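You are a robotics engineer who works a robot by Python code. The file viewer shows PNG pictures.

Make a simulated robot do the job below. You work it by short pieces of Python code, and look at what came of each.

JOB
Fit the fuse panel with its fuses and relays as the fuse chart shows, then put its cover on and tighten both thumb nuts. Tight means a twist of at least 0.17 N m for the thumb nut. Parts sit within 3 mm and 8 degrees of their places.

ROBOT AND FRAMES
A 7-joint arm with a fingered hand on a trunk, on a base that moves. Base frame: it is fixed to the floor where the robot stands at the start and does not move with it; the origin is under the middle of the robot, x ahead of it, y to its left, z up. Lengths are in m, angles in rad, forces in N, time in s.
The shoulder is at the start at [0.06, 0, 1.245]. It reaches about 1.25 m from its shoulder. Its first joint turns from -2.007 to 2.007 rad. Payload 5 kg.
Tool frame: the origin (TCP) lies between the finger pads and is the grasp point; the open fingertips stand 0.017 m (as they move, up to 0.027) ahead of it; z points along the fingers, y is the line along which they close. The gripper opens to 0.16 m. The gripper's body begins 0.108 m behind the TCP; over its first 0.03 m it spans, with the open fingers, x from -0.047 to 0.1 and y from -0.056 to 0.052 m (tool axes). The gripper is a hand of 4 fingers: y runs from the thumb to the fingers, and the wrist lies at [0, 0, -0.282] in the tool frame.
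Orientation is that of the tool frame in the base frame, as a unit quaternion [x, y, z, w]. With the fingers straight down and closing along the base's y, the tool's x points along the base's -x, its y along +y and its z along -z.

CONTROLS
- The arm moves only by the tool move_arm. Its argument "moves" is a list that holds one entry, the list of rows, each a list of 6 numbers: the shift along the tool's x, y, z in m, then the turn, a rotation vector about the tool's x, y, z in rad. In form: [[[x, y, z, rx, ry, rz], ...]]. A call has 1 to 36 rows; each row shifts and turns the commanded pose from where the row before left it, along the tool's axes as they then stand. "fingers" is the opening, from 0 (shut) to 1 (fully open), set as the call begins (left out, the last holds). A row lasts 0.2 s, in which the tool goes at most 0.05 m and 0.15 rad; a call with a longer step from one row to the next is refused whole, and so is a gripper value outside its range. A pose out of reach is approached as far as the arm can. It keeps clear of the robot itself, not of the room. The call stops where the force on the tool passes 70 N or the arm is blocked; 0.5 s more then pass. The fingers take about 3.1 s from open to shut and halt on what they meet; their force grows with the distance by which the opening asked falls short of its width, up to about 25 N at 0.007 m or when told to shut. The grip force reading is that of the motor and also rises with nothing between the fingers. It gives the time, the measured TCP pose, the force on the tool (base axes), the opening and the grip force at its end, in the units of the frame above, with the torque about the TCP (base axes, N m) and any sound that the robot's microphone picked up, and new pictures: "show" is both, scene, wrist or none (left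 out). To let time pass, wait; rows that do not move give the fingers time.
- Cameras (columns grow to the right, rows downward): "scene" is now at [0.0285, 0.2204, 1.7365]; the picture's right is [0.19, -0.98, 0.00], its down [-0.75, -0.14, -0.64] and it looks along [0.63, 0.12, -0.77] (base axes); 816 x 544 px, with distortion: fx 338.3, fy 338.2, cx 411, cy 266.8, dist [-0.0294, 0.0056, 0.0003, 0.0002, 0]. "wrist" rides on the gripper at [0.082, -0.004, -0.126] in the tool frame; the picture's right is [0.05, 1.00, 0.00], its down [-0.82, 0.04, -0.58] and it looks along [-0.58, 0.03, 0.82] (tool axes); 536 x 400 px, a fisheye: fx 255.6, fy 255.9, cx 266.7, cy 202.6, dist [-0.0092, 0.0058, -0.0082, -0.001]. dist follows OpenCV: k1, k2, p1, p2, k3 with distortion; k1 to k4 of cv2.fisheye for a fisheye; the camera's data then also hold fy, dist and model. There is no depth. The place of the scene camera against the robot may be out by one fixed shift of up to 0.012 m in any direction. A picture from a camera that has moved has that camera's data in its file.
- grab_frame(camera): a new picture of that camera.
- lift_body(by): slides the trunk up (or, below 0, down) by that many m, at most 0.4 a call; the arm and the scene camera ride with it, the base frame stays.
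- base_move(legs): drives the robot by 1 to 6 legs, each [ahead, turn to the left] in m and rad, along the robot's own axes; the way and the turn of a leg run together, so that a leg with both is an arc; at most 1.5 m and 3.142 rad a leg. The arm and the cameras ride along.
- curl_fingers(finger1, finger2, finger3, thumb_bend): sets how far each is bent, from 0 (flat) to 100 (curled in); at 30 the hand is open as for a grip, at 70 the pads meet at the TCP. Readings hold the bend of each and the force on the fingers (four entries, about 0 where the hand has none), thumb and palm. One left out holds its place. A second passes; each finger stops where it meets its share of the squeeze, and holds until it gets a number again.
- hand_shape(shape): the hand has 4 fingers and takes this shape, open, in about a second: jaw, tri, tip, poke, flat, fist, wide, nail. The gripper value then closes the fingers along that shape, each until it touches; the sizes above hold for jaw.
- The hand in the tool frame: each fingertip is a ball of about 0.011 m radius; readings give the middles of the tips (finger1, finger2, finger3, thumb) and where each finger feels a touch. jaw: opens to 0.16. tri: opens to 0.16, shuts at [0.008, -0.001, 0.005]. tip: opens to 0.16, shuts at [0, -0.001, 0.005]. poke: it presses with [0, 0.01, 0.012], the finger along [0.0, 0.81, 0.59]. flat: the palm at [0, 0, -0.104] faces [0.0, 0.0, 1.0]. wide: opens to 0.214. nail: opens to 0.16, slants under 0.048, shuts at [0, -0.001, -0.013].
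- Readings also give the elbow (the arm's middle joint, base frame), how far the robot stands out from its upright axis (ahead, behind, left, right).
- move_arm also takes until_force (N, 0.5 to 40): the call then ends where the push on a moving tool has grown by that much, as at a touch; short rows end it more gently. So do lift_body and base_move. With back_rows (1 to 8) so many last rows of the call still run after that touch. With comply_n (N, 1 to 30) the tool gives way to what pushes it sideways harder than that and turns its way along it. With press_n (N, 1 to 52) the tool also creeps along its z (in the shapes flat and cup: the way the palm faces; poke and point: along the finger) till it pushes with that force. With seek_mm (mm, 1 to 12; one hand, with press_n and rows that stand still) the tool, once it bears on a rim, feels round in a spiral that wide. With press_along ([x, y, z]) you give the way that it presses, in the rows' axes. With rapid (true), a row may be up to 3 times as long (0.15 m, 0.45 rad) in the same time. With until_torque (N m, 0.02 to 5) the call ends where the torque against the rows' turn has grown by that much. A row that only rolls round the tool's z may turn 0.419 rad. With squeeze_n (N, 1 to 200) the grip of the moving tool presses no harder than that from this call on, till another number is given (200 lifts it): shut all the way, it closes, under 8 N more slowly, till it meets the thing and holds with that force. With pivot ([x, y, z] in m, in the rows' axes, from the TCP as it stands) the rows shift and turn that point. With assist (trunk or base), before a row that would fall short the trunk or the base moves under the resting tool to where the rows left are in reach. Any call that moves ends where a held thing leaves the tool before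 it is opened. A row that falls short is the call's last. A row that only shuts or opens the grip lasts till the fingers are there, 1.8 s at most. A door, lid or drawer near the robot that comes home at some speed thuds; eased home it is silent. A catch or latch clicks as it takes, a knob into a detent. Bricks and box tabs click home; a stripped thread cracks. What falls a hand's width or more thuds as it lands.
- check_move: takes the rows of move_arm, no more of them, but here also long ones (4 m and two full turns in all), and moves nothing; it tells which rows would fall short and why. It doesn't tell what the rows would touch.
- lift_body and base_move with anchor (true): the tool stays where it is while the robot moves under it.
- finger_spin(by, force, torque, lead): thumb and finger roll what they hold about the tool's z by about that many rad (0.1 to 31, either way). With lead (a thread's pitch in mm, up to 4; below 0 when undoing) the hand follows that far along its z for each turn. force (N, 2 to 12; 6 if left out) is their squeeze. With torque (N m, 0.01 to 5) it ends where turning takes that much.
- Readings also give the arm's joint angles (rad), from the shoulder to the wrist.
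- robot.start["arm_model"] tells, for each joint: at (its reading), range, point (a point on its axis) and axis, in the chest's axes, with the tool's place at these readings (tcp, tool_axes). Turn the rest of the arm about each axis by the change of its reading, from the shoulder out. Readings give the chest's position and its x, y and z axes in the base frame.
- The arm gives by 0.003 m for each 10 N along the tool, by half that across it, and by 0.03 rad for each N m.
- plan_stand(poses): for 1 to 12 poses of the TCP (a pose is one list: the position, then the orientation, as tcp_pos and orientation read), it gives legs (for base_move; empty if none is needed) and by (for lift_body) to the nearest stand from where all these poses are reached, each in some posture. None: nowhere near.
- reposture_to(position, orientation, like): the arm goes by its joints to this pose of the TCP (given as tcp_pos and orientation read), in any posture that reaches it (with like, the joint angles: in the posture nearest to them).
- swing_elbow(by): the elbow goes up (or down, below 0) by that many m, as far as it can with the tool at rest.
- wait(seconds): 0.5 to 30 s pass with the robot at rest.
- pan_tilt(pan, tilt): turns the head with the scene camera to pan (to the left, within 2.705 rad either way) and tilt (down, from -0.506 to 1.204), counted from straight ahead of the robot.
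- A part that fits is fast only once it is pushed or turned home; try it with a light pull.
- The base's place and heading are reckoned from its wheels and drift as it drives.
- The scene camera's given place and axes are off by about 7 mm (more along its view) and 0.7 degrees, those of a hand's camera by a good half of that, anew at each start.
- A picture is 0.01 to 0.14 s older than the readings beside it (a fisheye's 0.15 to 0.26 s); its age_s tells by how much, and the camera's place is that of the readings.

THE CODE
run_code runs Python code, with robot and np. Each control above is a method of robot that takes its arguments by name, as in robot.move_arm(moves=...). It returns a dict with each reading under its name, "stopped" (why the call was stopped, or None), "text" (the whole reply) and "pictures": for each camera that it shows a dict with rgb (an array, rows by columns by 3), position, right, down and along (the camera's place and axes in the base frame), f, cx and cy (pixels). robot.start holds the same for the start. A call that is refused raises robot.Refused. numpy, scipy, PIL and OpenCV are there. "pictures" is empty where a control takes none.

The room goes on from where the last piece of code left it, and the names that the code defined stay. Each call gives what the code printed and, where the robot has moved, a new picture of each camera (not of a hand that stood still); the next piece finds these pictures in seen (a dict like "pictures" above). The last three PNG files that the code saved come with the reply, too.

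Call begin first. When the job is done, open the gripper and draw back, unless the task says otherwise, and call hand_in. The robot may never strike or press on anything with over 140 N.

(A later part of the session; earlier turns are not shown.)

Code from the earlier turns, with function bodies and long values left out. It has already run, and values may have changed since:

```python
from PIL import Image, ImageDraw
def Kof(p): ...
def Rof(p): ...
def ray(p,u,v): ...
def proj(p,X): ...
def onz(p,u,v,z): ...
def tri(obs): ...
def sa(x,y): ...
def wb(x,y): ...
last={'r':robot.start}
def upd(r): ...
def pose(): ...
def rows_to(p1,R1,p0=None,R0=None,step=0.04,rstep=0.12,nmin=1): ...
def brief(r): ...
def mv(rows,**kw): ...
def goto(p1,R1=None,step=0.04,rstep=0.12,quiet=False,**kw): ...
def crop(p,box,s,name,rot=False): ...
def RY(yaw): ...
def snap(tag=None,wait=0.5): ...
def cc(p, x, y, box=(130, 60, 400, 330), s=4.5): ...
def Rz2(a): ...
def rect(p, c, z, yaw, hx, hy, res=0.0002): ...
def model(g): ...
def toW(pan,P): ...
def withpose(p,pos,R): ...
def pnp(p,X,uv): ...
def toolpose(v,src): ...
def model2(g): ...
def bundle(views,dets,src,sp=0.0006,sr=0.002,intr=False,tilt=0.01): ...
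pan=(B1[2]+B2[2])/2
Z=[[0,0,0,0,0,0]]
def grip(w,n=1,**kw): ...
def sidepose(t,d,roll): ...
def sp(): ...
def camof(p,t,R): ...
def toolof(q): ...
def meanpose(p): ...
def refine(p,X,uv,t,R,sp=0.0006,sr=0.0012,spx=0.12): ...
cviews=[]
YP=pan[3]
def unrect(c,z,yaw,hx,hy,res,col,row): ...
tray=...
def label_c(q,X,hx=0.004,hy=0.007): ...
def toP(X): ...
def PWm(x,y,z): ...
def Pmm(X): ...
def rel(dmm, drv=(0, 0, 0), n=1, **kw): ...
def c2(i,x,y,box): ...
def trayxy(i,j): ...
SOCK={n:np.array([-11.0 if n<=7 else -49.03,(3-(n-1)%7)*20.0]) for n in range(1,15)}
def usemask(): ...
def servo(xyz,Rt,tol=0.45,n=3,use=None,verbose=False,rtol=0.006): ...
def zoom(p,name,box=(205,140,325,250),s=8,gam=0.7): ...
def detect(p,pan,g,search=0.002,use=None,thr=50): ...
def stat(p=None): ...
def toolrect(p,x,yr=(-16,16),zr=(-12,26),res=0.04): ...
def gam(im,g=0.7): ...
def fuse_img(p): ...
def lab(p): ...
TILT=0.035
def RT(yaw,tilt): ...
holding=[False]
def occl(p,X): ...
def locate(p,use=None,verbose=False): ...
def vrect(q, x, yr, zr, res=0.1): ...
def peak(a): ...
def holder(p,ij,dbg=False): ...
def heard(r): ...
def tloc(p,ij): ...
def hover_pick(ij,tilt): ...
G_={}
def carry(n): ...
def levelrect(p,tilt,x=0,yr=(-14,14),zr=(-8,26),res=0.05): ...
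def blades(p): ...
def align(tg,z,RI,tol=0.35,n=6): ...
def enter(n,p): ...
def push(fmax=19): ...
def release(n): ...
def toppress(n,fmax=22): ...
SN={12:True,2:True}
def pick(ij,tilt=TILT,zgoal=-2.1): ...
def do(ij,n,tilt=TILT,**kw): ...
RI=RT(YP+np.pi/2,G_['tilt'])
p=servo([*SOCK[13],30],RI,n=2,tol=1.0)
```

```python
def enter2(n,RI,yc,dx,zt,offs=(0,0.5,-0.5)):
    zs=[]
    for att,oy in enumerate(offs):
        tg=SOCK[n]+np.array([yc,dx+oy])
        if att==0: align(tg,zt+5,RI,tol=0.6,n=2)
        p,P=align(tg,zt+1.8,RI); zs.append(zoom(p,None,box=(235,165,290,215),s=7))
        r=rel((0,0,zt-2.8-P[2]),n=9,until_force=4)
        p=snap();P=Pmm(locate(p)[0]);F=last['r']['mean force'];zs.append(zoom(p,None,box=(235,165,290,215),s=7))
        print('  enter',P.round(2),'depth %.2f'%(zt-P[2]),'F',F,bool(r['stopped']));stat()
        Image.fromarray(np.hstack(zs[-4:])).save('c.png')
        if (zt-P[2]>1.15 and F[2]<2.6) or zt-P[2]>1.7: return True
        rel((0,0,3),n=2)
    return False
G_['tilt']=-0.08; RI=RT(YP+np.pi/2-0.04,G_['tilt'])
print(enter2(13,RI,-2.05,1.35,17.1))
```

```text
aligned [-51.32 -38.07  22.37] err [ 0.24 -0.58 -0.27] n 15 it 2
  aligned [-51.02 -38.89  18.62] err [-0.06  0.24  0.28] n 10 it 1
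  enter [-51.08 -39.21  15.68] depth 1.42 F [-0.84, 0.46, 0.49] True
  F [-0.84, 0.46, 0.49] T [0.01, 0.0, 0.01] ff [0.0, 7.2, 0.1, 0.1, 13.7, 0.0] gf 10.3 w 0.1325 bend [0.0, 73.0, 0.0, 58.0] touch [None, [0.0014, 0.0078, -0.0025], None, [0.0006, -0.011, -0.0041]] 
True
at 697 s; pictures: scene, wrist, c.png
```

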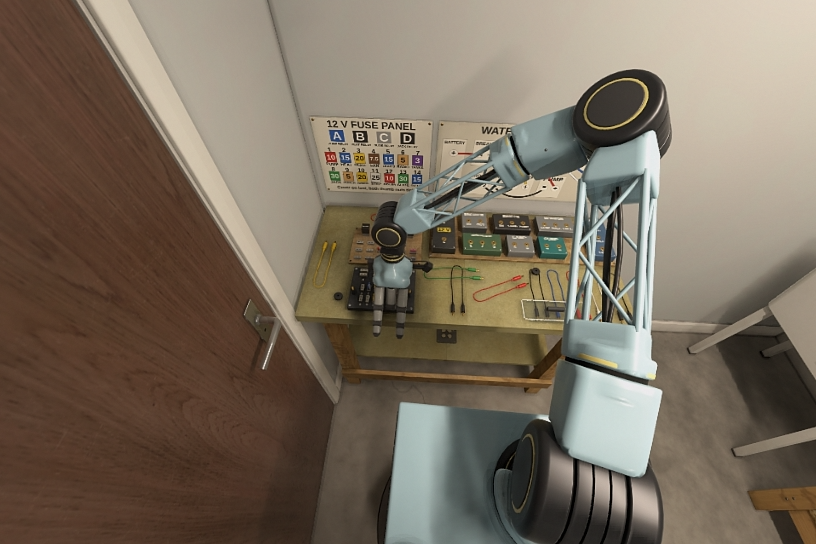

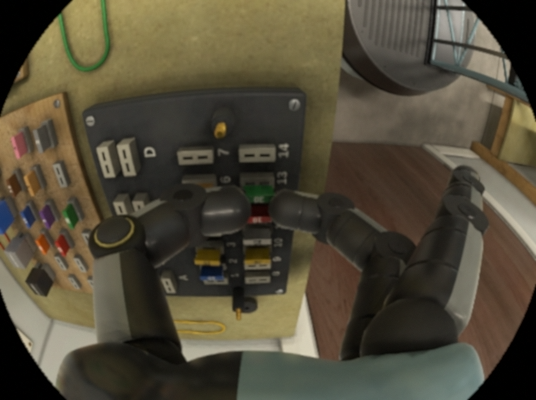

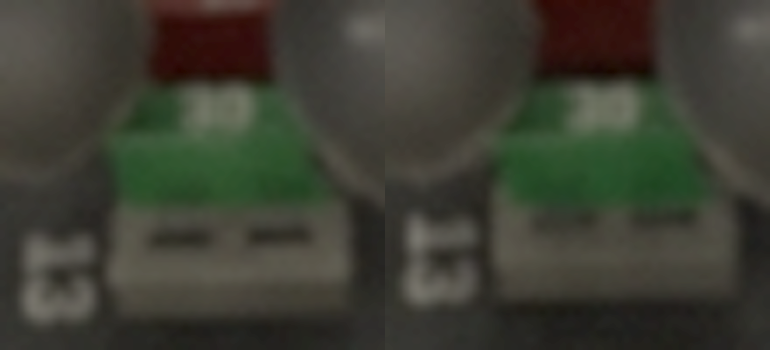

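```python
zs=[]
for k in range(3):
    r=rel((0,0,-2.2),n=4,until_force=8); print(heard(r))
    p=snap();P=Pmm(locate(p)[0]);print(P);stat();zs.append(zoom(p,None,box=(235,165,290,215),s=7))
    if last['r']['mean force'][2]>9: break
Image.fromarray(np.hstack(zs)).save('c.png')
```

```text
[]
[-51.2281 -39.1555  15.6098]
  F [-1.29, -0.23, 2.56] T [0.0, 0.0, -0.01] ff [0.0, 8.3, 0.1, 0.0, 13.7, 0.0] gf 10.7 w 0.1325 bend [0.0, 73.0, 0.0, 58.0] touch [None, [0.0006, 0.0077, -0.0032], None, [0.0013, -0.0108, -0.004]] 
[]
[-51.2625 -39.5299  13.886 ]
  F [0.46, 1.71, 7.23] T [0.02, -0.03, -0.01] ff [0.0, 9.7, 0.0, 0.0, 18.7, 0.0] gf 14.5 w 0.1325 bend [0.0, 73.0, 0.0, 58.0] touch [None, [0.0004, 0.0079, -0.0033], None, [0.0, -0.0109, -0.0052]] 
[]
[-51.2812 -39.1565  13.4796]
  F [1.68, 0.65, 10.41] T [0.0, -0.01, -0.01] ff [0.0, 10.9, 0.0, 0.0, 16.9, 0.1] gf 13.7 w 0.1327 bend [0.0, 73.0, 0.0, 58.0] touch [None, [-0.0003, 0.0074, -0.0036], None, [0.001, -0.0113, -0.0047]]
at 702 s; pictures: scene, wrist, c.png
```

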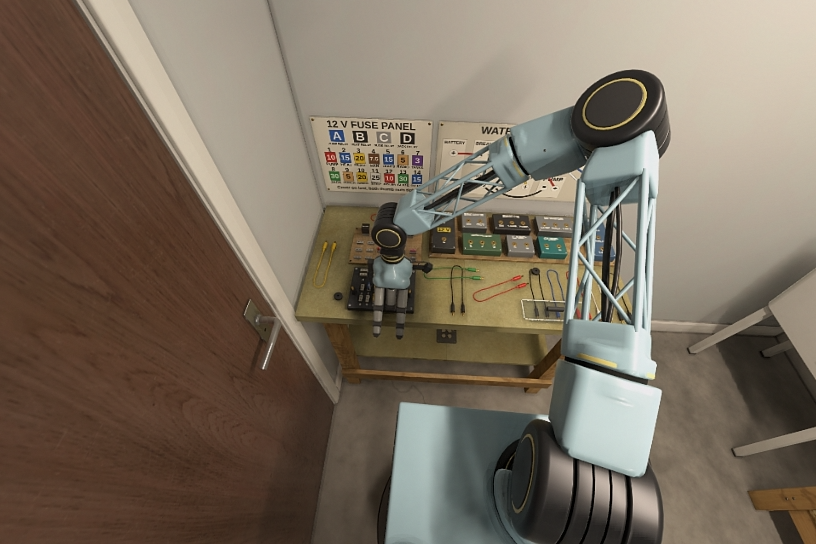

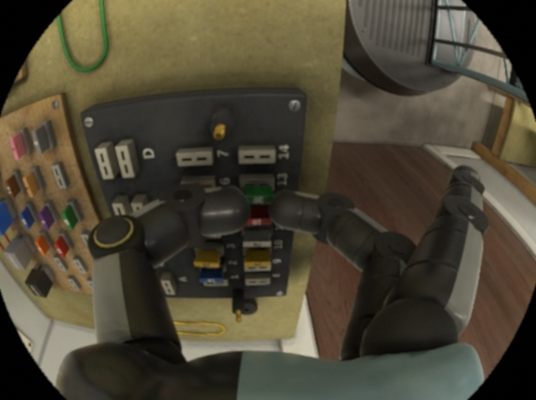

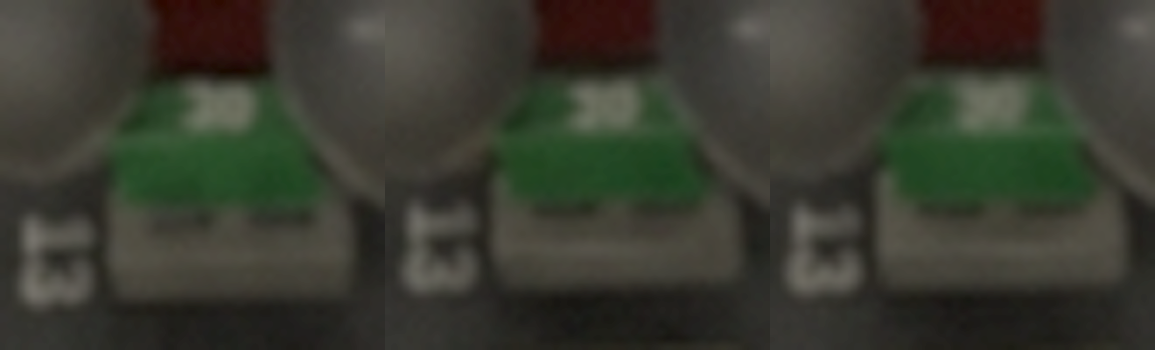

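```python
got=push(14); release(13)
if not got: got=toppress(13)
SN[13]=got; print(got)
```

```text
push z 10.6 [0.85, 0.38, 11.6] 15.2 18.0 []
  push z 10.4 [0.61, -0.51, 14.61] 15.4 24.4 []
  F [-0.9, 0.3, -0.6] T [0.0, 0.02, 0.02] ff [0.1, 0.1, 0.1, 0.1, 0.1, 0.0] gf 0.1 w 0.0191 bend [0.0, 71.0, 1.0, 56.0] touch None 
  aligned [-48.6 -39.3  20.4] err [-0.43 -0.7   0.6 ] n 13 it 2
  top touch z 13.76 [-0.16, 0.08, 0.85]
  push z 13.6 [0.73, 0.5, 4.6] 0.2 4.3 []
  push z 12.5 [0.85, -0.99, 9.24] 3.4 5.8 ['heard: snap']
  top end z 12.45 [0.41, -1.01, 8.71]
True
at 726 s; pictures: scene, wrist, a.png
```

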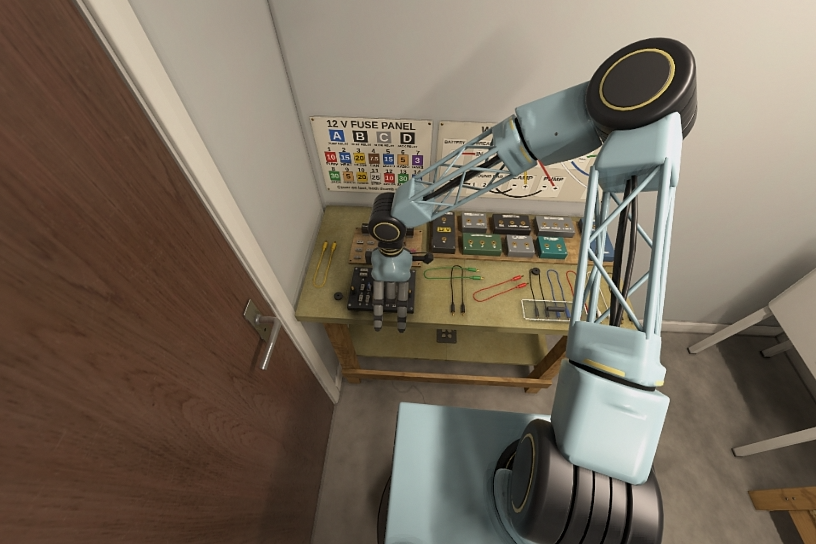

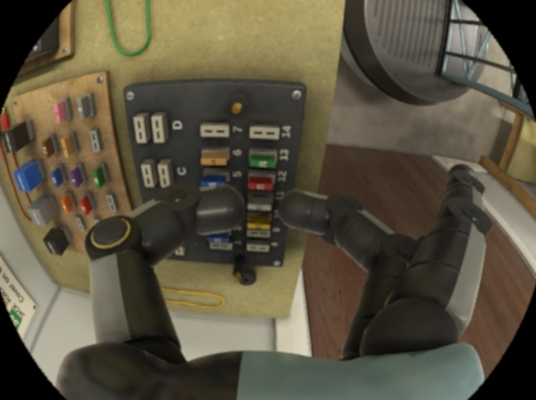

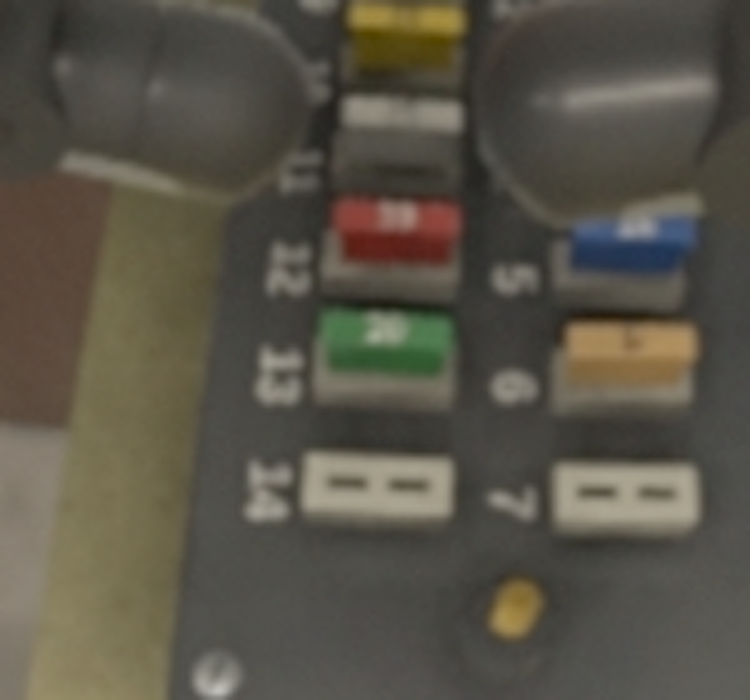

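```python
def Fp():
    F=np.array(last['r']['mean force']); return np.r_[Rz2(YP).T@F[:2],F[2]]
def relieve(thr=1.0,k=0.4,n=2):
    for i in range(n):
        F=Fp()
        if np.abs(F[:2]).max()<thr: return
        d=np.where(np.abs(F[:2])>0.6,np.clip(F[:2]*k,-0.8,0.8),0); rel((d[0],d[1],0),n=1); upd(robot.wait(seconds=0.7)); print('  relieve',F.round(1),'->',Fp().round(1))
def pick(ij,tilt=TILT,zgoal=-2.1):
    holding[0]=False
    for att in range(3):
        p,P=hover_pick(ij,tilt)
        r=rel((0,0,-3.3-P[2]),n=12,until_force=6)
        for k in range(4):
            p=snap();P,R,info=tloc(p,ij);print('down',P.round(2),[float(x) for x in info],bool(r['stopped']));stat()
            F=last['r']['mean force'][2]
            if F>4 or (P[2]<zgoal and F>1.2) or P[2]<zgoal-0.6 or k==3: break
            r=rel((0,0,-0.9),n=2)
        own=any(tc is not None and abs(tc[1])<0.015 for tc in (last['r'].get('touch') or []))
        if P[2]<-1.3 or (P[2]<-0.5 and p['nslot']<8 and not own): break
        rel((0,0,5),n=2)
    else: raise RuntimeError('cannot get down')
    z0=zoom(p,None,s=4)
    grip(0.005,n=1,squeeze_n=1.5); r=grip(0.0065,n=1,squeeze_n=9); stat()
    if r['gripper_force']<6.5: upd(robot.wait(seconds=0.5)); stat()
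    upd(robot.curl_fingers(finger1=0,finger3=0)); mv(Z*2,squeeze_n=200); upd(robot.wait(seconds=0.7)); relieve(); p=snap(); stat()
    P,R,info=tloc(p,ij);print('gripped',P.round(2));z1=zoom(p,None,s=4)
    ff=last['r']['finger forces']
    G_.update(ij=ij,P=P,tilt=tilt)
    if min(ff[1],ff[4])<3: Image.fromarray(np.hstack([z0,z1])).save('a.png'); raise RuntimeError('no grip')
    r=rel((0,0,2.5),n=3);upd(robot.wait(seconds=0.7));relieve()
    r=rel((0,0,2.5),n=3);upd(robot.wait(seconds=0.7));relieve();p=snap(wait=1.0);stat();z2=zoom(p,None,s=4);ff=last['r']['finger forces']
    Image.fromarray(np.hstack([z0,z1,z2])).save('a.png')
    if min(ff[1],ff[4])<3 or r['stopped']: raise RuntimeError('lost')
    holding[0]=True
def enter(n,p):
    yc,zt,dxv,dxp,con=blades(p)
    Image.fromarray(gam(levelrect(p,G_['tilt']))).save('b.png')
    assert con>6 and abs(dxv-dxp)<1.0 and abs(yc)<1.6,'check blades'
    return enter2(n,RT(YP+np.pi/2,G_['tilt']),yc,0.6*dxv+0.4*dxp,zt+0.4*(dxv-dxp)*1.68*0.5,offs=(0,0,0.6,-0.6))
do((1,2),1)
```

```text
===== (1, 2) red -> 1
hover [144.46  23.15   2.15] [ 0.001 -0.001  0.003] (np.float64(0.33), np.float64(-18.5), np.float64(21.6), 12) w 0.0141 it 2
down [143.39  23.64  -2.48] [-0.47, -18.0, 22.4, 12.0] False
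  F [-0.23, -0.17, 3.08] T [-0.05, 0.01, 0.01] ff [0.0, 0.0, 0.1, 0.0, 2.5, 0.0] gf 0.0 w 0.0141 bend [1.0, 72.0, 1.0, 57.0] touch [None, None, None, [0.0003, -0.0268, -0.0031]] 
  F [-0.08, -0.43, 2.65] T [-0.12, -0.01, 0.08] ff [0.0, 13.0, 0.1, 0.1, 9.5, 0.0] gf 9.2 w 0.011 bend [16.0, 73.0, 18.0, 58.0] touch [None, [-0.0008, 0.0093, -0.0039], None, [-0.0006, -0.0156, -0.0029]] 
  relieve [-0.2 -1.4  2.5] -> [-0.2 -0.9  3.5]
  F [0.23, -0.8, 3.49] T [-0.04, -0.03, 0.0] ff [0.1, 12.2, 0.0, 0.0, 7.5, 0.1] gf 10.0 w 0.1322 bend [0.0, 73.0, 1.0, 58.0] touch [None, [0.0001, 0.01, -0.0026], None, [-0.0004, -0.0141, -0.0033]] 
gripped [143.61  22.82  -2.52]
  F [-0.1, -0.61, 0.2] T [-0.02, 0.02, 0.01] ff [0.1, 12.9, 0.0, 0.1, 4.9, 0.0] gf 9.3 w 0.132 bend [0.0, 72.0, 1.0, 58.0] touch [None, [-0.0019, 0.0097, -0.0033], None, [0.0005, -0.009, -0.002]] 
at [-11.36  59.28  29.87] rot err [0.0042 0.0021 0.0031] iters 0
  F [-0.01, 0.18, -0.14] T [-0.02, 0.0, -0.01] ff [0.0, 13.2, 0.1, 0.0, 4.6, 0.0] gf 8.8 w 0.1319 bend [0.0, 72.0, 1.0, 58.0] touch [None, [0.0, 0.0099, -0.0029], None, [0.0002, -0.0089, -0.0017]] 
blades y 0.38 tip 15.57 (exp 16.83) dx vision -1.02 pick -0.84 contrast 43
  aligned [-10.93  58.34  22.08] err [ 0.31  0.71 -0.3 ] n 12 it 2
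  aligned [-10.29  58.98  18.81] err [-0.33  0.07 -0.24] n 12 it 3
  enter [-9.88 59.   15.74] depth 1.04 F [-0.8, 0.75, 1.33] False
  F [-0.8, 0.75, 1.33] T [0.0, 0.03, 0.01] ff [0.1, 16.5, 0.1, 0.1, 4.8, 0.0] gf 11.0 w 0.1319 bend [0.0, 72.0, 0.0, 58.0] touch [None, [-0.0002, 0.01, -0.0028], None, [0.0002, -0.0082, -0.0017]] 
  aligned [-10.63  59.32  18.71] err [ 0.   -0.27 -0.13] n 12 it 1
  enter [-10.81  59.22  15.04] depth 1.73 F [0.03, 0.16, 2.94] False
  F [0.03, 0.16, 2.94] T [0.01, 0.02, 0.02] ff [0.0, 16.9, 0.1, 0.1, 5.3, 0.1] gf 11.2 w 0.1319 bend [0.0, 72.0, 0.0, 59.0] touch [None, [-0.0007, 0.01, -0.0034], None, [0.0005, -0.0084, -0.0021]] 
  push z 13.5 [-0.35, -0.51, 5.9] 21.5 5.8 []
  push z 12.4 [0.52, -1.14, 8.52] 23.1 8.3 []
  push z 10.9 [-0.21, -1.24, 11.02] 23.7 9.6 []
  push z 8.6 [0.19, -1.26, 8.95] 23.6 8.3 ['heard: snap']
  F [0.4, 0.6, 0.0] T [-0.02, 0.0, 0.01] ff [0.0, 0.0, 0.0, 0.1, 0.0, 0.1] gf 0.0 w 0.0195 bend [1.0, 71.0, 0.0, 56.0] touch None 
snap True
at 778 s; pictures: scene, wrist, b.png, c.png, a.png
```

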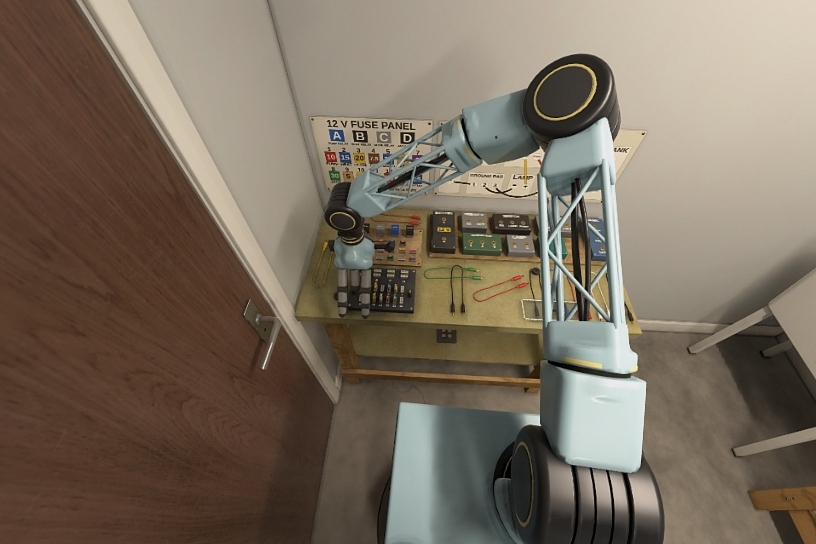

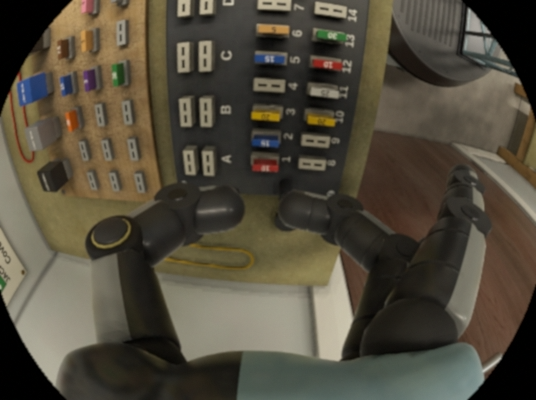

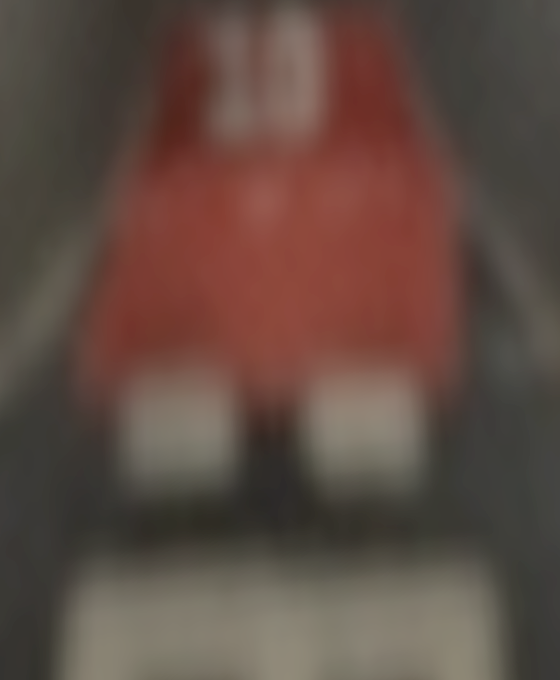

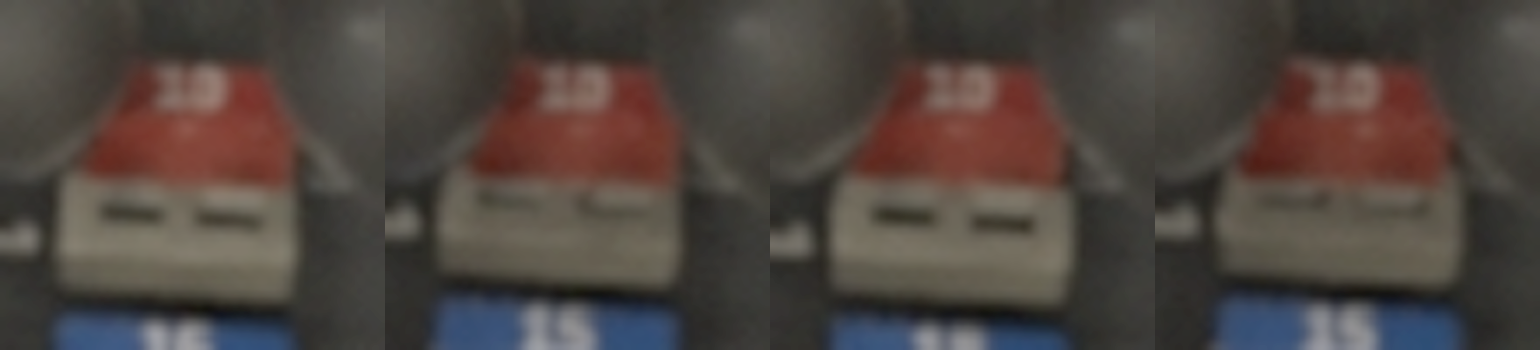

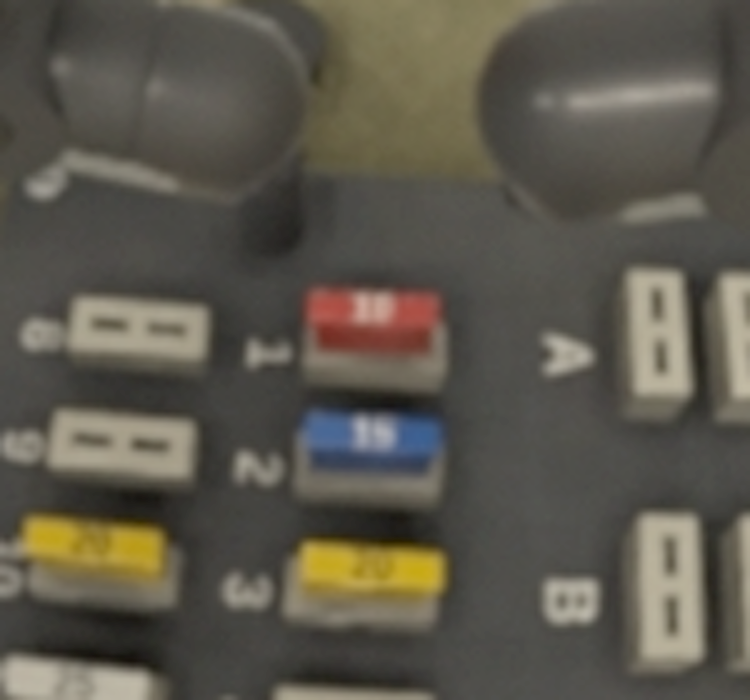

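```python
do((2,3),8,tilt=0.015,zgoal=-1.8)
do((1,3),7,tilt=0.025)
```

```text
===== (2, 3) green -> 8
hover [112.25 -13.09   2.73] [0.001 0.002 0.001] (np.float64(0.06), np.float64(-17.7), np.float64(21.9), 16) w 0.0138 it 2
down [112.08 -12.2   -3.47] [-0.12, -17.5, 22.7, 16.0] False
  F [0.02, 0.25, -0.1] T [-0.02, -0.01, 0.0] ff [0.0, 0.0, 0.0, 0.0, 0.0, 0.0] gf 0.1 w 0.0139 bend [3.0, 72.0, 2.0, 57.0] touch None 
  F [0.02, -0.49, 0.11] T [0.01, 0.0, 0.02] ff [0.0, 6.2, 0.0, 0.0, 5.0, 0.1] gf 8.0 w 0.0121 bend [10.0, 72.0, 11.0, 58.0] touch [None, [-0.0003, 0.009, -0.0033], None, [0.0003, -0.0104, -0.003]] 
  F [0.34, -1.22, 0.63] T [0.03, -0.03, 0.01] ff [0.0, 6.8, 0.1, 0.0, 7.0, 0.1] gf 7.0 w 0.1326 bend [0.0, 72.0, 4.0, 58.0] touch [None, [0.0003, 0.0087, -0.0029], None, [-0.0012, -0.0097, -0.0025]] 
gripped [112.31 -12.78  -2.66]
  F [-0.31, -0.36, 0.26] T [-0.04, 0.03, -0.02] ff [0.1, 7.5, 0.0, 0.0, 6.8, 0.1] gf 7.1 w 0.1325 bend [0.0, 72.0, 4.0, 58.0] touch [None, [0.0002, 0.0082, -0.0029], None, [-0.0001, -0.0107, -0.0017]] 
at [-48.8   59.96  30.12] rot err [-0.0022 -0.0021 -0.0042] iters 1
  F [-0.05, 0.29, -0.1] T [-0.04, -0.01, -0.01] ff [0.0, 7.8, 0.1, 0.0, 7.1, 0.0] gf 7.4 w 0.1325 bend [0.0, 72.0, 4.0, 58.0] touch [None, [-0.0002, 0.0093, -0.0031], None, [-0.0001, -0.009, -0.0023]] 
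blades y -0.36 tip 16.82 (exp 16.69) dx vision -0.19 pick -0.04 contrast 32
  aligned [-48.93  60.52  21.84] err [-0.46 -0.65 -0.2 ] n 18 it 2
  aligned [-49.62  59.65  19.22] err [ 0.23  0.22 -0.78] n 17 it 1
  enter [-50.14  59.96  15.02] depth 1.62 F [-0.68, -0.59, 0.42] True
  F [-0.68, -0.59, 0.42] T [0.01, -0.01, 0.0] ff [0.0, 8.2, 0.0, 0.0, 7.3, 0.0] gf 7.7 w 0.1325 bend [0.0, 72.0, 4.0, 58.0] touch [None, [0.0002, 0.0095, -0.0027], None, [0.0006, -0.0098, -0.0021]] 
  push z 14.8 [0.51, 0.0, 5.1] 8.6 9.9 []
  push z 14.5 [-0.04, 0.32, 7.5] 10.1 9.6 []
  push z 12.5 [3.87, 0.77, 8.03] 6.0 12.8 []
  push z 10.7 [5.28, 0.92, 11.03] 6.2 14.8 []
  push z 10.3 [6.11, 1.76, 14.65] 6.4 20.8 []
  F [0.1, -0.3, 0.3] T [0.0, 0.01, -0.04] ff [0.1, 0.0, 0.1, 0.1, 0.0, 0.0] gf 0.0 w 0.0187 bend [1.0, 71.0, 1.0, 56.0] touch None 
  aligned [-48.51  59.26  21.14] err [-0.52  0.74 -0.14] n 17 it 1
  top touch z 16.36 [0.69, -0.01, 3.08]
  push z 17.0 [0.82, -0.56, 7.38] 6.3 0.0 []
  push z 12.4 [0.33, -0.02, 3.69] 1.6 2.8 []
  push z 12.3 [-0.73, -0.14, 9.79] 5.2 4.1 ['heard: snap']
  top end z 12.19 [-0.94, 0.02, 10.21]
snap True
===== (1, 3) violet -> 7
hover [144.11 -13.07   3.08] [ 0.002  0.002 -0.   ] (np.float64(-0.05), np.float64(-17.9), np.float64(22.1), 12) w 0.0143 it 5
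down [144.85 -14.02  -1.1 ] [0.05, -17.3, 22.7, 11.0] True
  F [-0.38, -0.24, 0.39] T [-0.01, -0.01, -0.01] ff [0.0, 0.0, 0.0, 0.1, 0.0, 0.0] gf 0.0 w 0.0151 bend [2.0, 71.0, 4.0, 57.0] touch None 
down [144.83 -14.14  -1.06] [0.55, -18.2, 21.5, 11.0] False
  F [-0.05, -0.24, -0.01] T [-0.03, 0.02, 0.02] ff [0.0, 0.0, 0.1, 0.1, 0.1, 0.0] gf 0.1 w 0.0151 bend [2.0, 71.0, 4.0, 57.0] touch None 
down [144.   -14.04  -1.59] [0.6, -17.6, 21.2, 11.0] False
  F [0.31, 0.14, 1.6] T [-0.04, -0.02, -0.03] ff [0.0, 0.0, 0.0, 0.0, 1.9, 0.0] gf 0.1 w 0.0144 bend [2.0, 71.0, 4.0, 57.0] touch [None, None, None, [0.0002, -0.026, -0.0027]] 
down [144.1  -13.48  -1.67] [-0.22, -17.5, 22.6, 11.0] False
  F [0.07, 0.35, 3.35] T [-0.07, -0.03, -0.02] ff [0.1, 0.0, 0.0, 0.0, 2.9, 0.1] gf 0.1 w 0.0143 bend [2.0, 71.0, 4.0, 57.0] touch [None, None, None, [-0.0001, -0.026, -0.003]] 
  F [-0.26, 0.72, 2.79] T [0.39, 0.08, 0.02] ff [1.7, 6.5, 2.1, 0.1, 7.6, 0.1] gf 8.6 w 0.0117 bend [13.0, 72.0, 14.0, 58.0] touch [[0.0305, 0.109, 0.0067], [0.0002, 0.0093, -0.0021], [-0.0306, 0.1092, 0.0071], [0.0005, -0.011, -0.0022]] 
  relieve [-0.   1.1  2.9] -> [0.2 0.5 2.9]
  F [-0.48, 0.48, 2.63] T [-0.01, -0.01, 0.01] ff [0.1, 8.3, 0.0, 0.0, 7.7, 0.1] gf 7.4 w 0.1231 bend [8.0, 72.0, 6.0, 58.0] touch [None, [0.0007, 0.0092, -0.0016], None, [0.0001, -0.0108, -0.0025]] 
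gripped [144.09 -13.38  -1.69]
  F [-0.52, -0.28, 0.24] T [-0.01, -0.01, 0.0] ff [0.1, 6.7, 0.1, 0.0, 6.7, 0.1] gf 6.8 w 0.1232 bend [8.0, 72.0, 6.0, 58.0] touch [None, [0.0006, 0.0092, -0.002], None, [0.0001, -0.0102, -0.0024]] 
at [-11.02 -59.97  29.86] rot err [ 0.0029  0.0006 -0.0004] iters 1
  F [0.11, 0.35, 0.32] T [0.0, -0.01, -0.02] ff [0.0, 6.7, 0.1, 0.1, 6.7, 0.0] gf 6.9 w 0.1232 bend [8.0, 72.0, 6.0, 58.0] touch [None, [-0.0002, 0.0087, -0.0022], None, [-0.0002, -0.0098, -0.0015]] 
blades y 0.09 tip 18.20 (exp 17.66) dx vision 0.05 pick -0.36 contrast 10
  aligned [-10.93 -59.92  21.95] err [ 0.02 -0.19  0.85] n 14 it 2
  aligned [-10.78 -59.86  19.86] err [-0.13 -0.25 -0.26] n 11 it 3
  enter [-10.34 -59.61  16.47] depth 1.33 F [-0.22, -0.04, 2.33] False
  F [-0.22, -0.04, 2.33] T [0.0, 0.0, -0.01] ff [0.1, 7.6, 0.0, 0.1, 7.5, 0.0] gf 7.7 w 0.1232 bend [8.0, 72.0, 6.0, 58.0] touch [None, [-0.0005, 0.0092, -0.0025], None, [0.0003, -0.0099, -0.0018]] 
  push z 13.6 [-0.62, 0.24, 4.9] 10.3 10.7 []
  push z 13.2 [-0.74, -0.73, 7.8] 11.9 12.1 []
  push z 11.2 [-0.44, -1.3, 10.41] 13.3 15.9 []
  push z 10.1 [-0.76, -1.7, 9.85] 13.2 16.1 []
  push z 7.8 [-0.59, -2.18, 12.98] 14.4 17.2 ['heard: snap']
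  F [-0.2, 0.6, 0.4] T [-0.02, 0.0, -0.01] ff [0.0, 0.0, 0.0, 0.0, 0.0, 0.0] gf 0.0 w 0.0179 bend [1.0, 71.0, 6.0, 56.0] touch None 
snap True
at 897 s; pictures: scene, wrist, b.png, c.png, a.png
```

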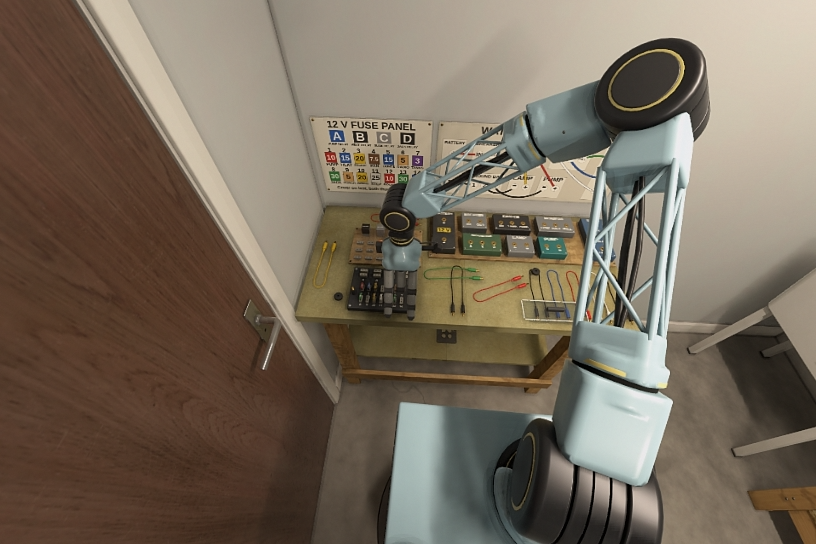

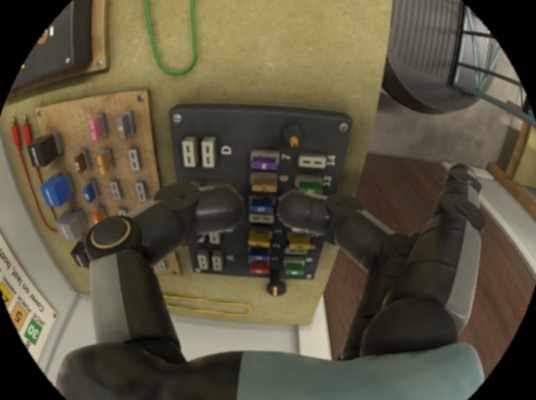

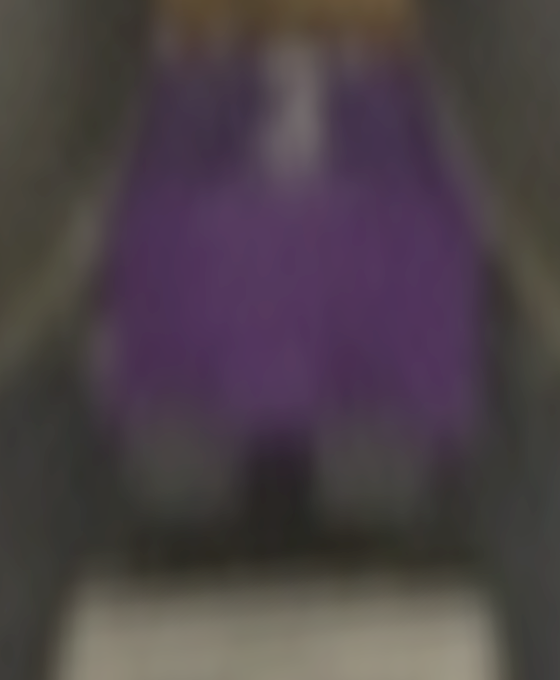

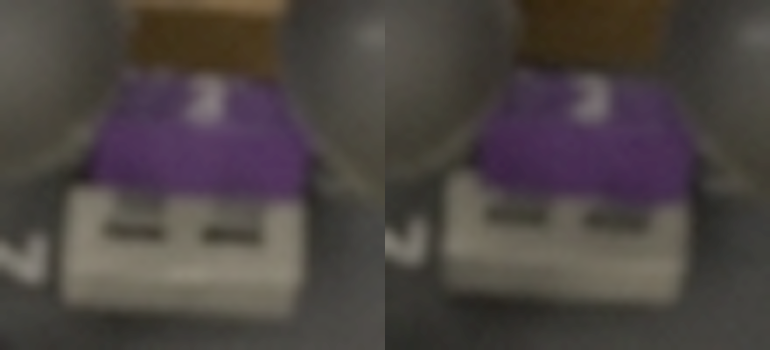

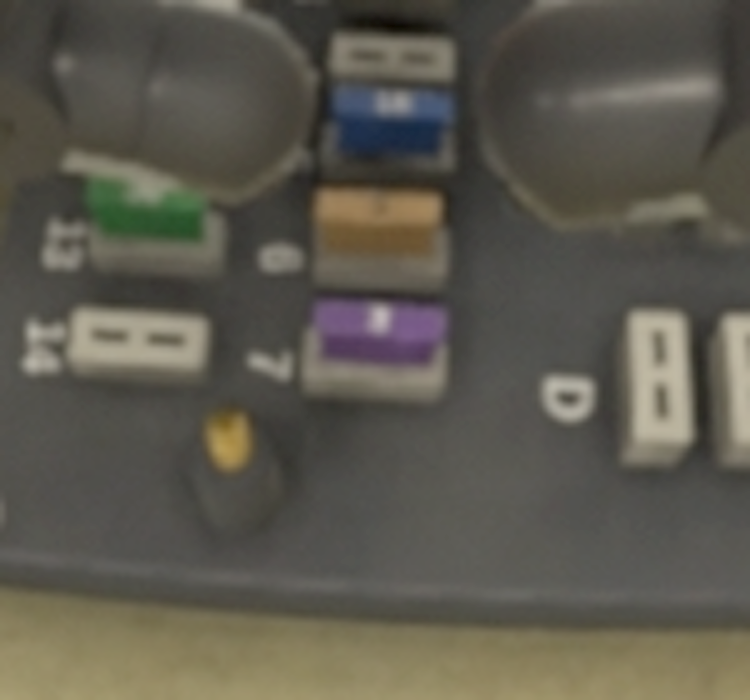

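```python
do((1,4),9,tilt=0.03)
```

```text
===== (1, 4) tan -> 9
hover [144.04 -49.02   3.4 ] [-0.002 -0.003 -0.003] (np.float64(0.21), np.float64(-17.5), np.float64(21.7), 13) w 0.0134 it 3
down [145.22 -48.31  -2.45] [-0.19, -17.0, 22.4, 12.0] False
  F [-0.17, 0.36, 3.83] T [-0.15, -0.04, 0.03] ff [0.0, 0.1, 0.0, 0.0, 4.2, 0.1] gf 0.1 w 0.0142 bend [1.0, 72.0, 2.0, 57.0] touch [None, None, None, [0.0, -0.0282, -0.0036]] 
  F [0.04, -0.19, 4.17] T [0.36, 0.11, 0.0] ff [2.1, 7.0, 2.2, 0.1, 8.9, 0.0] gf 9.3 w 0.0117 bend [14.0, 72.0, 15.0, 58.0] touch [[0.0299, 0.1106, 0.0059], [0.0008, 0.0087, -0.0022], [-0.0299, 0.1099, 0.0057], [0.0013, -0.0108, -0.0028]] 
  F [0.21, 0.0, 4.17] T [-0.04, 0.0, 0.0] ff [0.0, 7.9, 0.0, 0.0, 9.7, 0.0] gf 8.6 w 0.1233 bend [8.0, 72.0, 2.0, 58.0] touch [None, [0.0009, 0.009, -0.0023], None, [0.0011, -0.0137, -0.0025]] 
gripped [145.25 -48.62  -2.5 ]
  F [-0.27, 0.32, -0.16] T [0.0, -0.01, -0.03] ff [0.0, 7.1, 0.1, 0.0, 6.1, 0.0] gf 6.6 w 0.1298 bend [2.0, 72.0, 2.0, 58.0] touch [None, [0.0007, 0.0095, -0.0016], None, [0.0015, -0.0097, -0.0023]] 
at [-48.64  40.22  29.46] rot err [ 0.002  -0.0014  0.0003] iters 1
  F [0.16, 0.22, -0.07] T [-0.04, 0.03, 0.01] ff [0.0, 6.9, 0.1, 0.0, 6.1, 0.0] gf 6.5 w 0.1299 bend [2.0, 72.0, 2.0, 58.0] touch [None, [0.0012, 0.0096, -0.0013], None, [0.0012, -0.0087, -0.0024]] 
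blades y -0.71 tip 19.79 (exp 16.85) dx vision 1.48 pick 0.80 contrast 12
  aligned [-49.55  40.93  22.44] err [-0.19  0.28 -0.36] n 19 it 1
  aligned [-49.69  41.41  18.85] err [-0.05 -0.2   0.03] n 17 it 1
  enter [-49.98  41.99  15.65] depth 1.43 F [-0.41, -0.67, 1.87] False
  F [-0.41, -0.67, 1.87] T [-0.06, 0.0, 0.0] ff [0.0, 8.3, 0.0, 0.0, 6.8, 0.0] gf 7.5 w 0.1299 bend [2.0, 72.0, 2.0, 58.0] touch [None, [0.0018, 0.0088, -0.0031], None, [0.0016, -0.0103, -0.0028]] 
  push z 14.4 [-0.35, -0.35, 3.82] 7.5 11.1 []
  push z 12.1 [-0.46, 0.31, 6.62] 9.2 13.7 []
  push z 10.4 [-0.5, 0.57, 8.34] 7.9 16.5 []
  push z 7.8 [3.32, -0.2, 9.23] 5.6 20.9 []
  push z 7.7 [2.28, -0.32, 12.39] 7.7 24.5 []
  push z 7.5 [1.12, 1.06, 15.46] 8.5 24.3 ['heard: snap']
  F [0.2, 0.7, -0.4] T [-0.02, 0.03, 0.03] ff [0.0, 0.0, 0.1, 0.0, 0.0, 0.0] gf 0.1 w 0.0191 bend [2.0, 71.0, 2.0, 56.0] touch None 
snap True
at 946 s; pictures: scene, wrist, b.png, c.png, a.png
```

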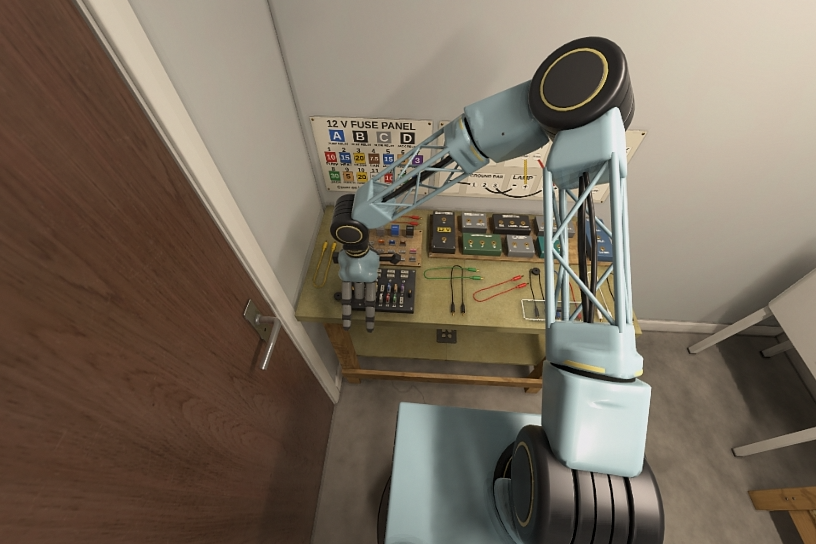

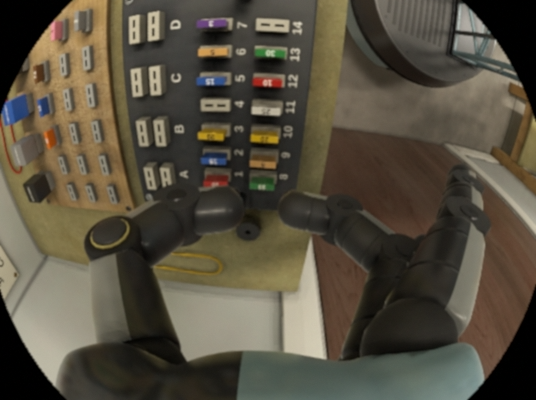

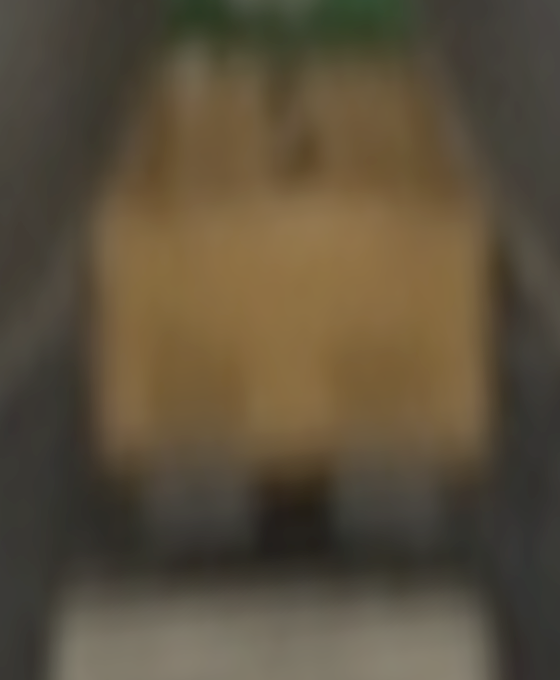

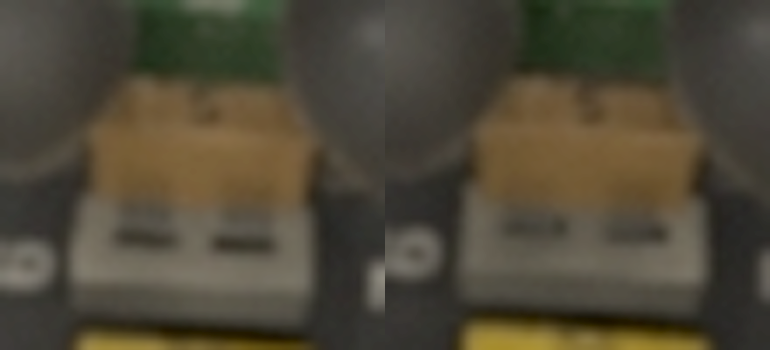

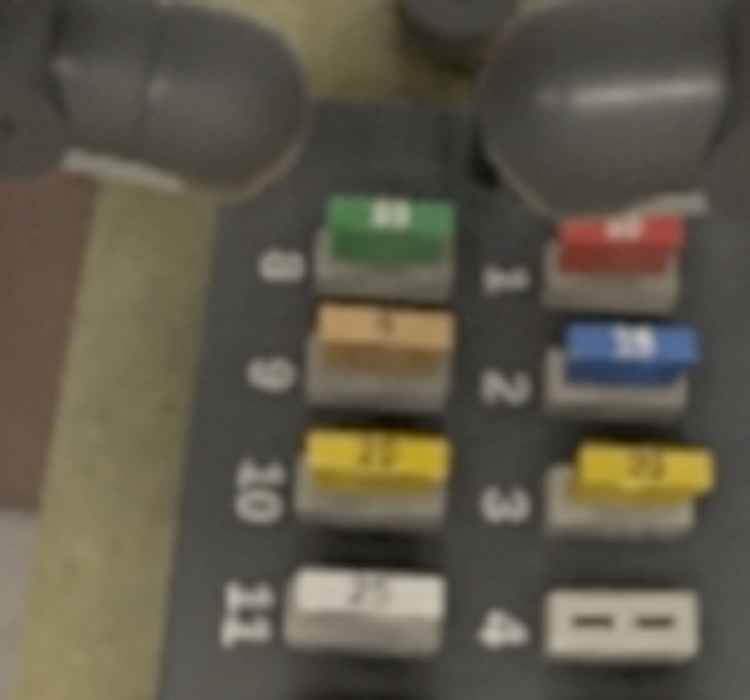

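```python
r=rel((0,0,25),n=1); r=grip(0.16,n=14)
sv=[]
for yaw,xyz in [(YP+np.pi/2,(-20,40,75)),(YP+np.pi/2,(-20,100,70)),(YP,(45,0,70)),(YP,(-10,0,70)),(YP-np.pi/2,(-20,-50,70)),(YP,(230,20,100))]:
    r=goto(PWm(*xyz),RY(yaw),rstep=0.14,quiet=True); p=snap(); t,R=locate(p,verbose=True); sv.append(camof(p,t,R))
ims=[rect(q,pan[:2],pan[2]+0.0124,YP,0.078,0.10,0.00025) for q in (sv[1],sv[2],sv[3],sv[4])]
Image.fromarray(np.vstack([np.hstack(ims[:2]),np.hstack(ims[2:])])).save('a.png')
Image.fromarray(rect(cviews[2],pan[:2],pan[2]-0.007,YP,0.08,0.10,0.0002)).save('b.png')
Image.fromarray(rect(sv[5],PWm(270,50,0),pan[2]-0.025,YP,0.1,0.22,0.0004)).save('c.png')
```

```text
n 18 corr [ 0.7 -0.2  0.4 -0.3 -0.5 -1.3] px 0.041 tcp(panel) [-19.62  40.81  73.39]
n 12 corr [-0.5 -0.6 -0.4  0.1  0.2 -0.4] px 0.031 tcp(panel) [-19.74  98.54  69.23]
n 20 corr [ 0.2  0.1 -0.1 -0.7  0.4 -0.2] px 0.073 tcp(panel) [42.81 -0.56 68.51]
n 4 corr [-0.4  0.1  0.8  0.   0.  -0.3] px 0.077 tcp(panel) [-10.11  -0.34  71.22]
n 20 corr [-0.3 -1.2 -0.6  0.1 -0.2 -0.6] px 0.04 tcp(panel) [-18.08 -49.59  69.81]
no slots; tcp(panel) [228.11  18.42  97.81]
at 966 s; pictures: scene, wrist, a.png, b.png, c.png
```

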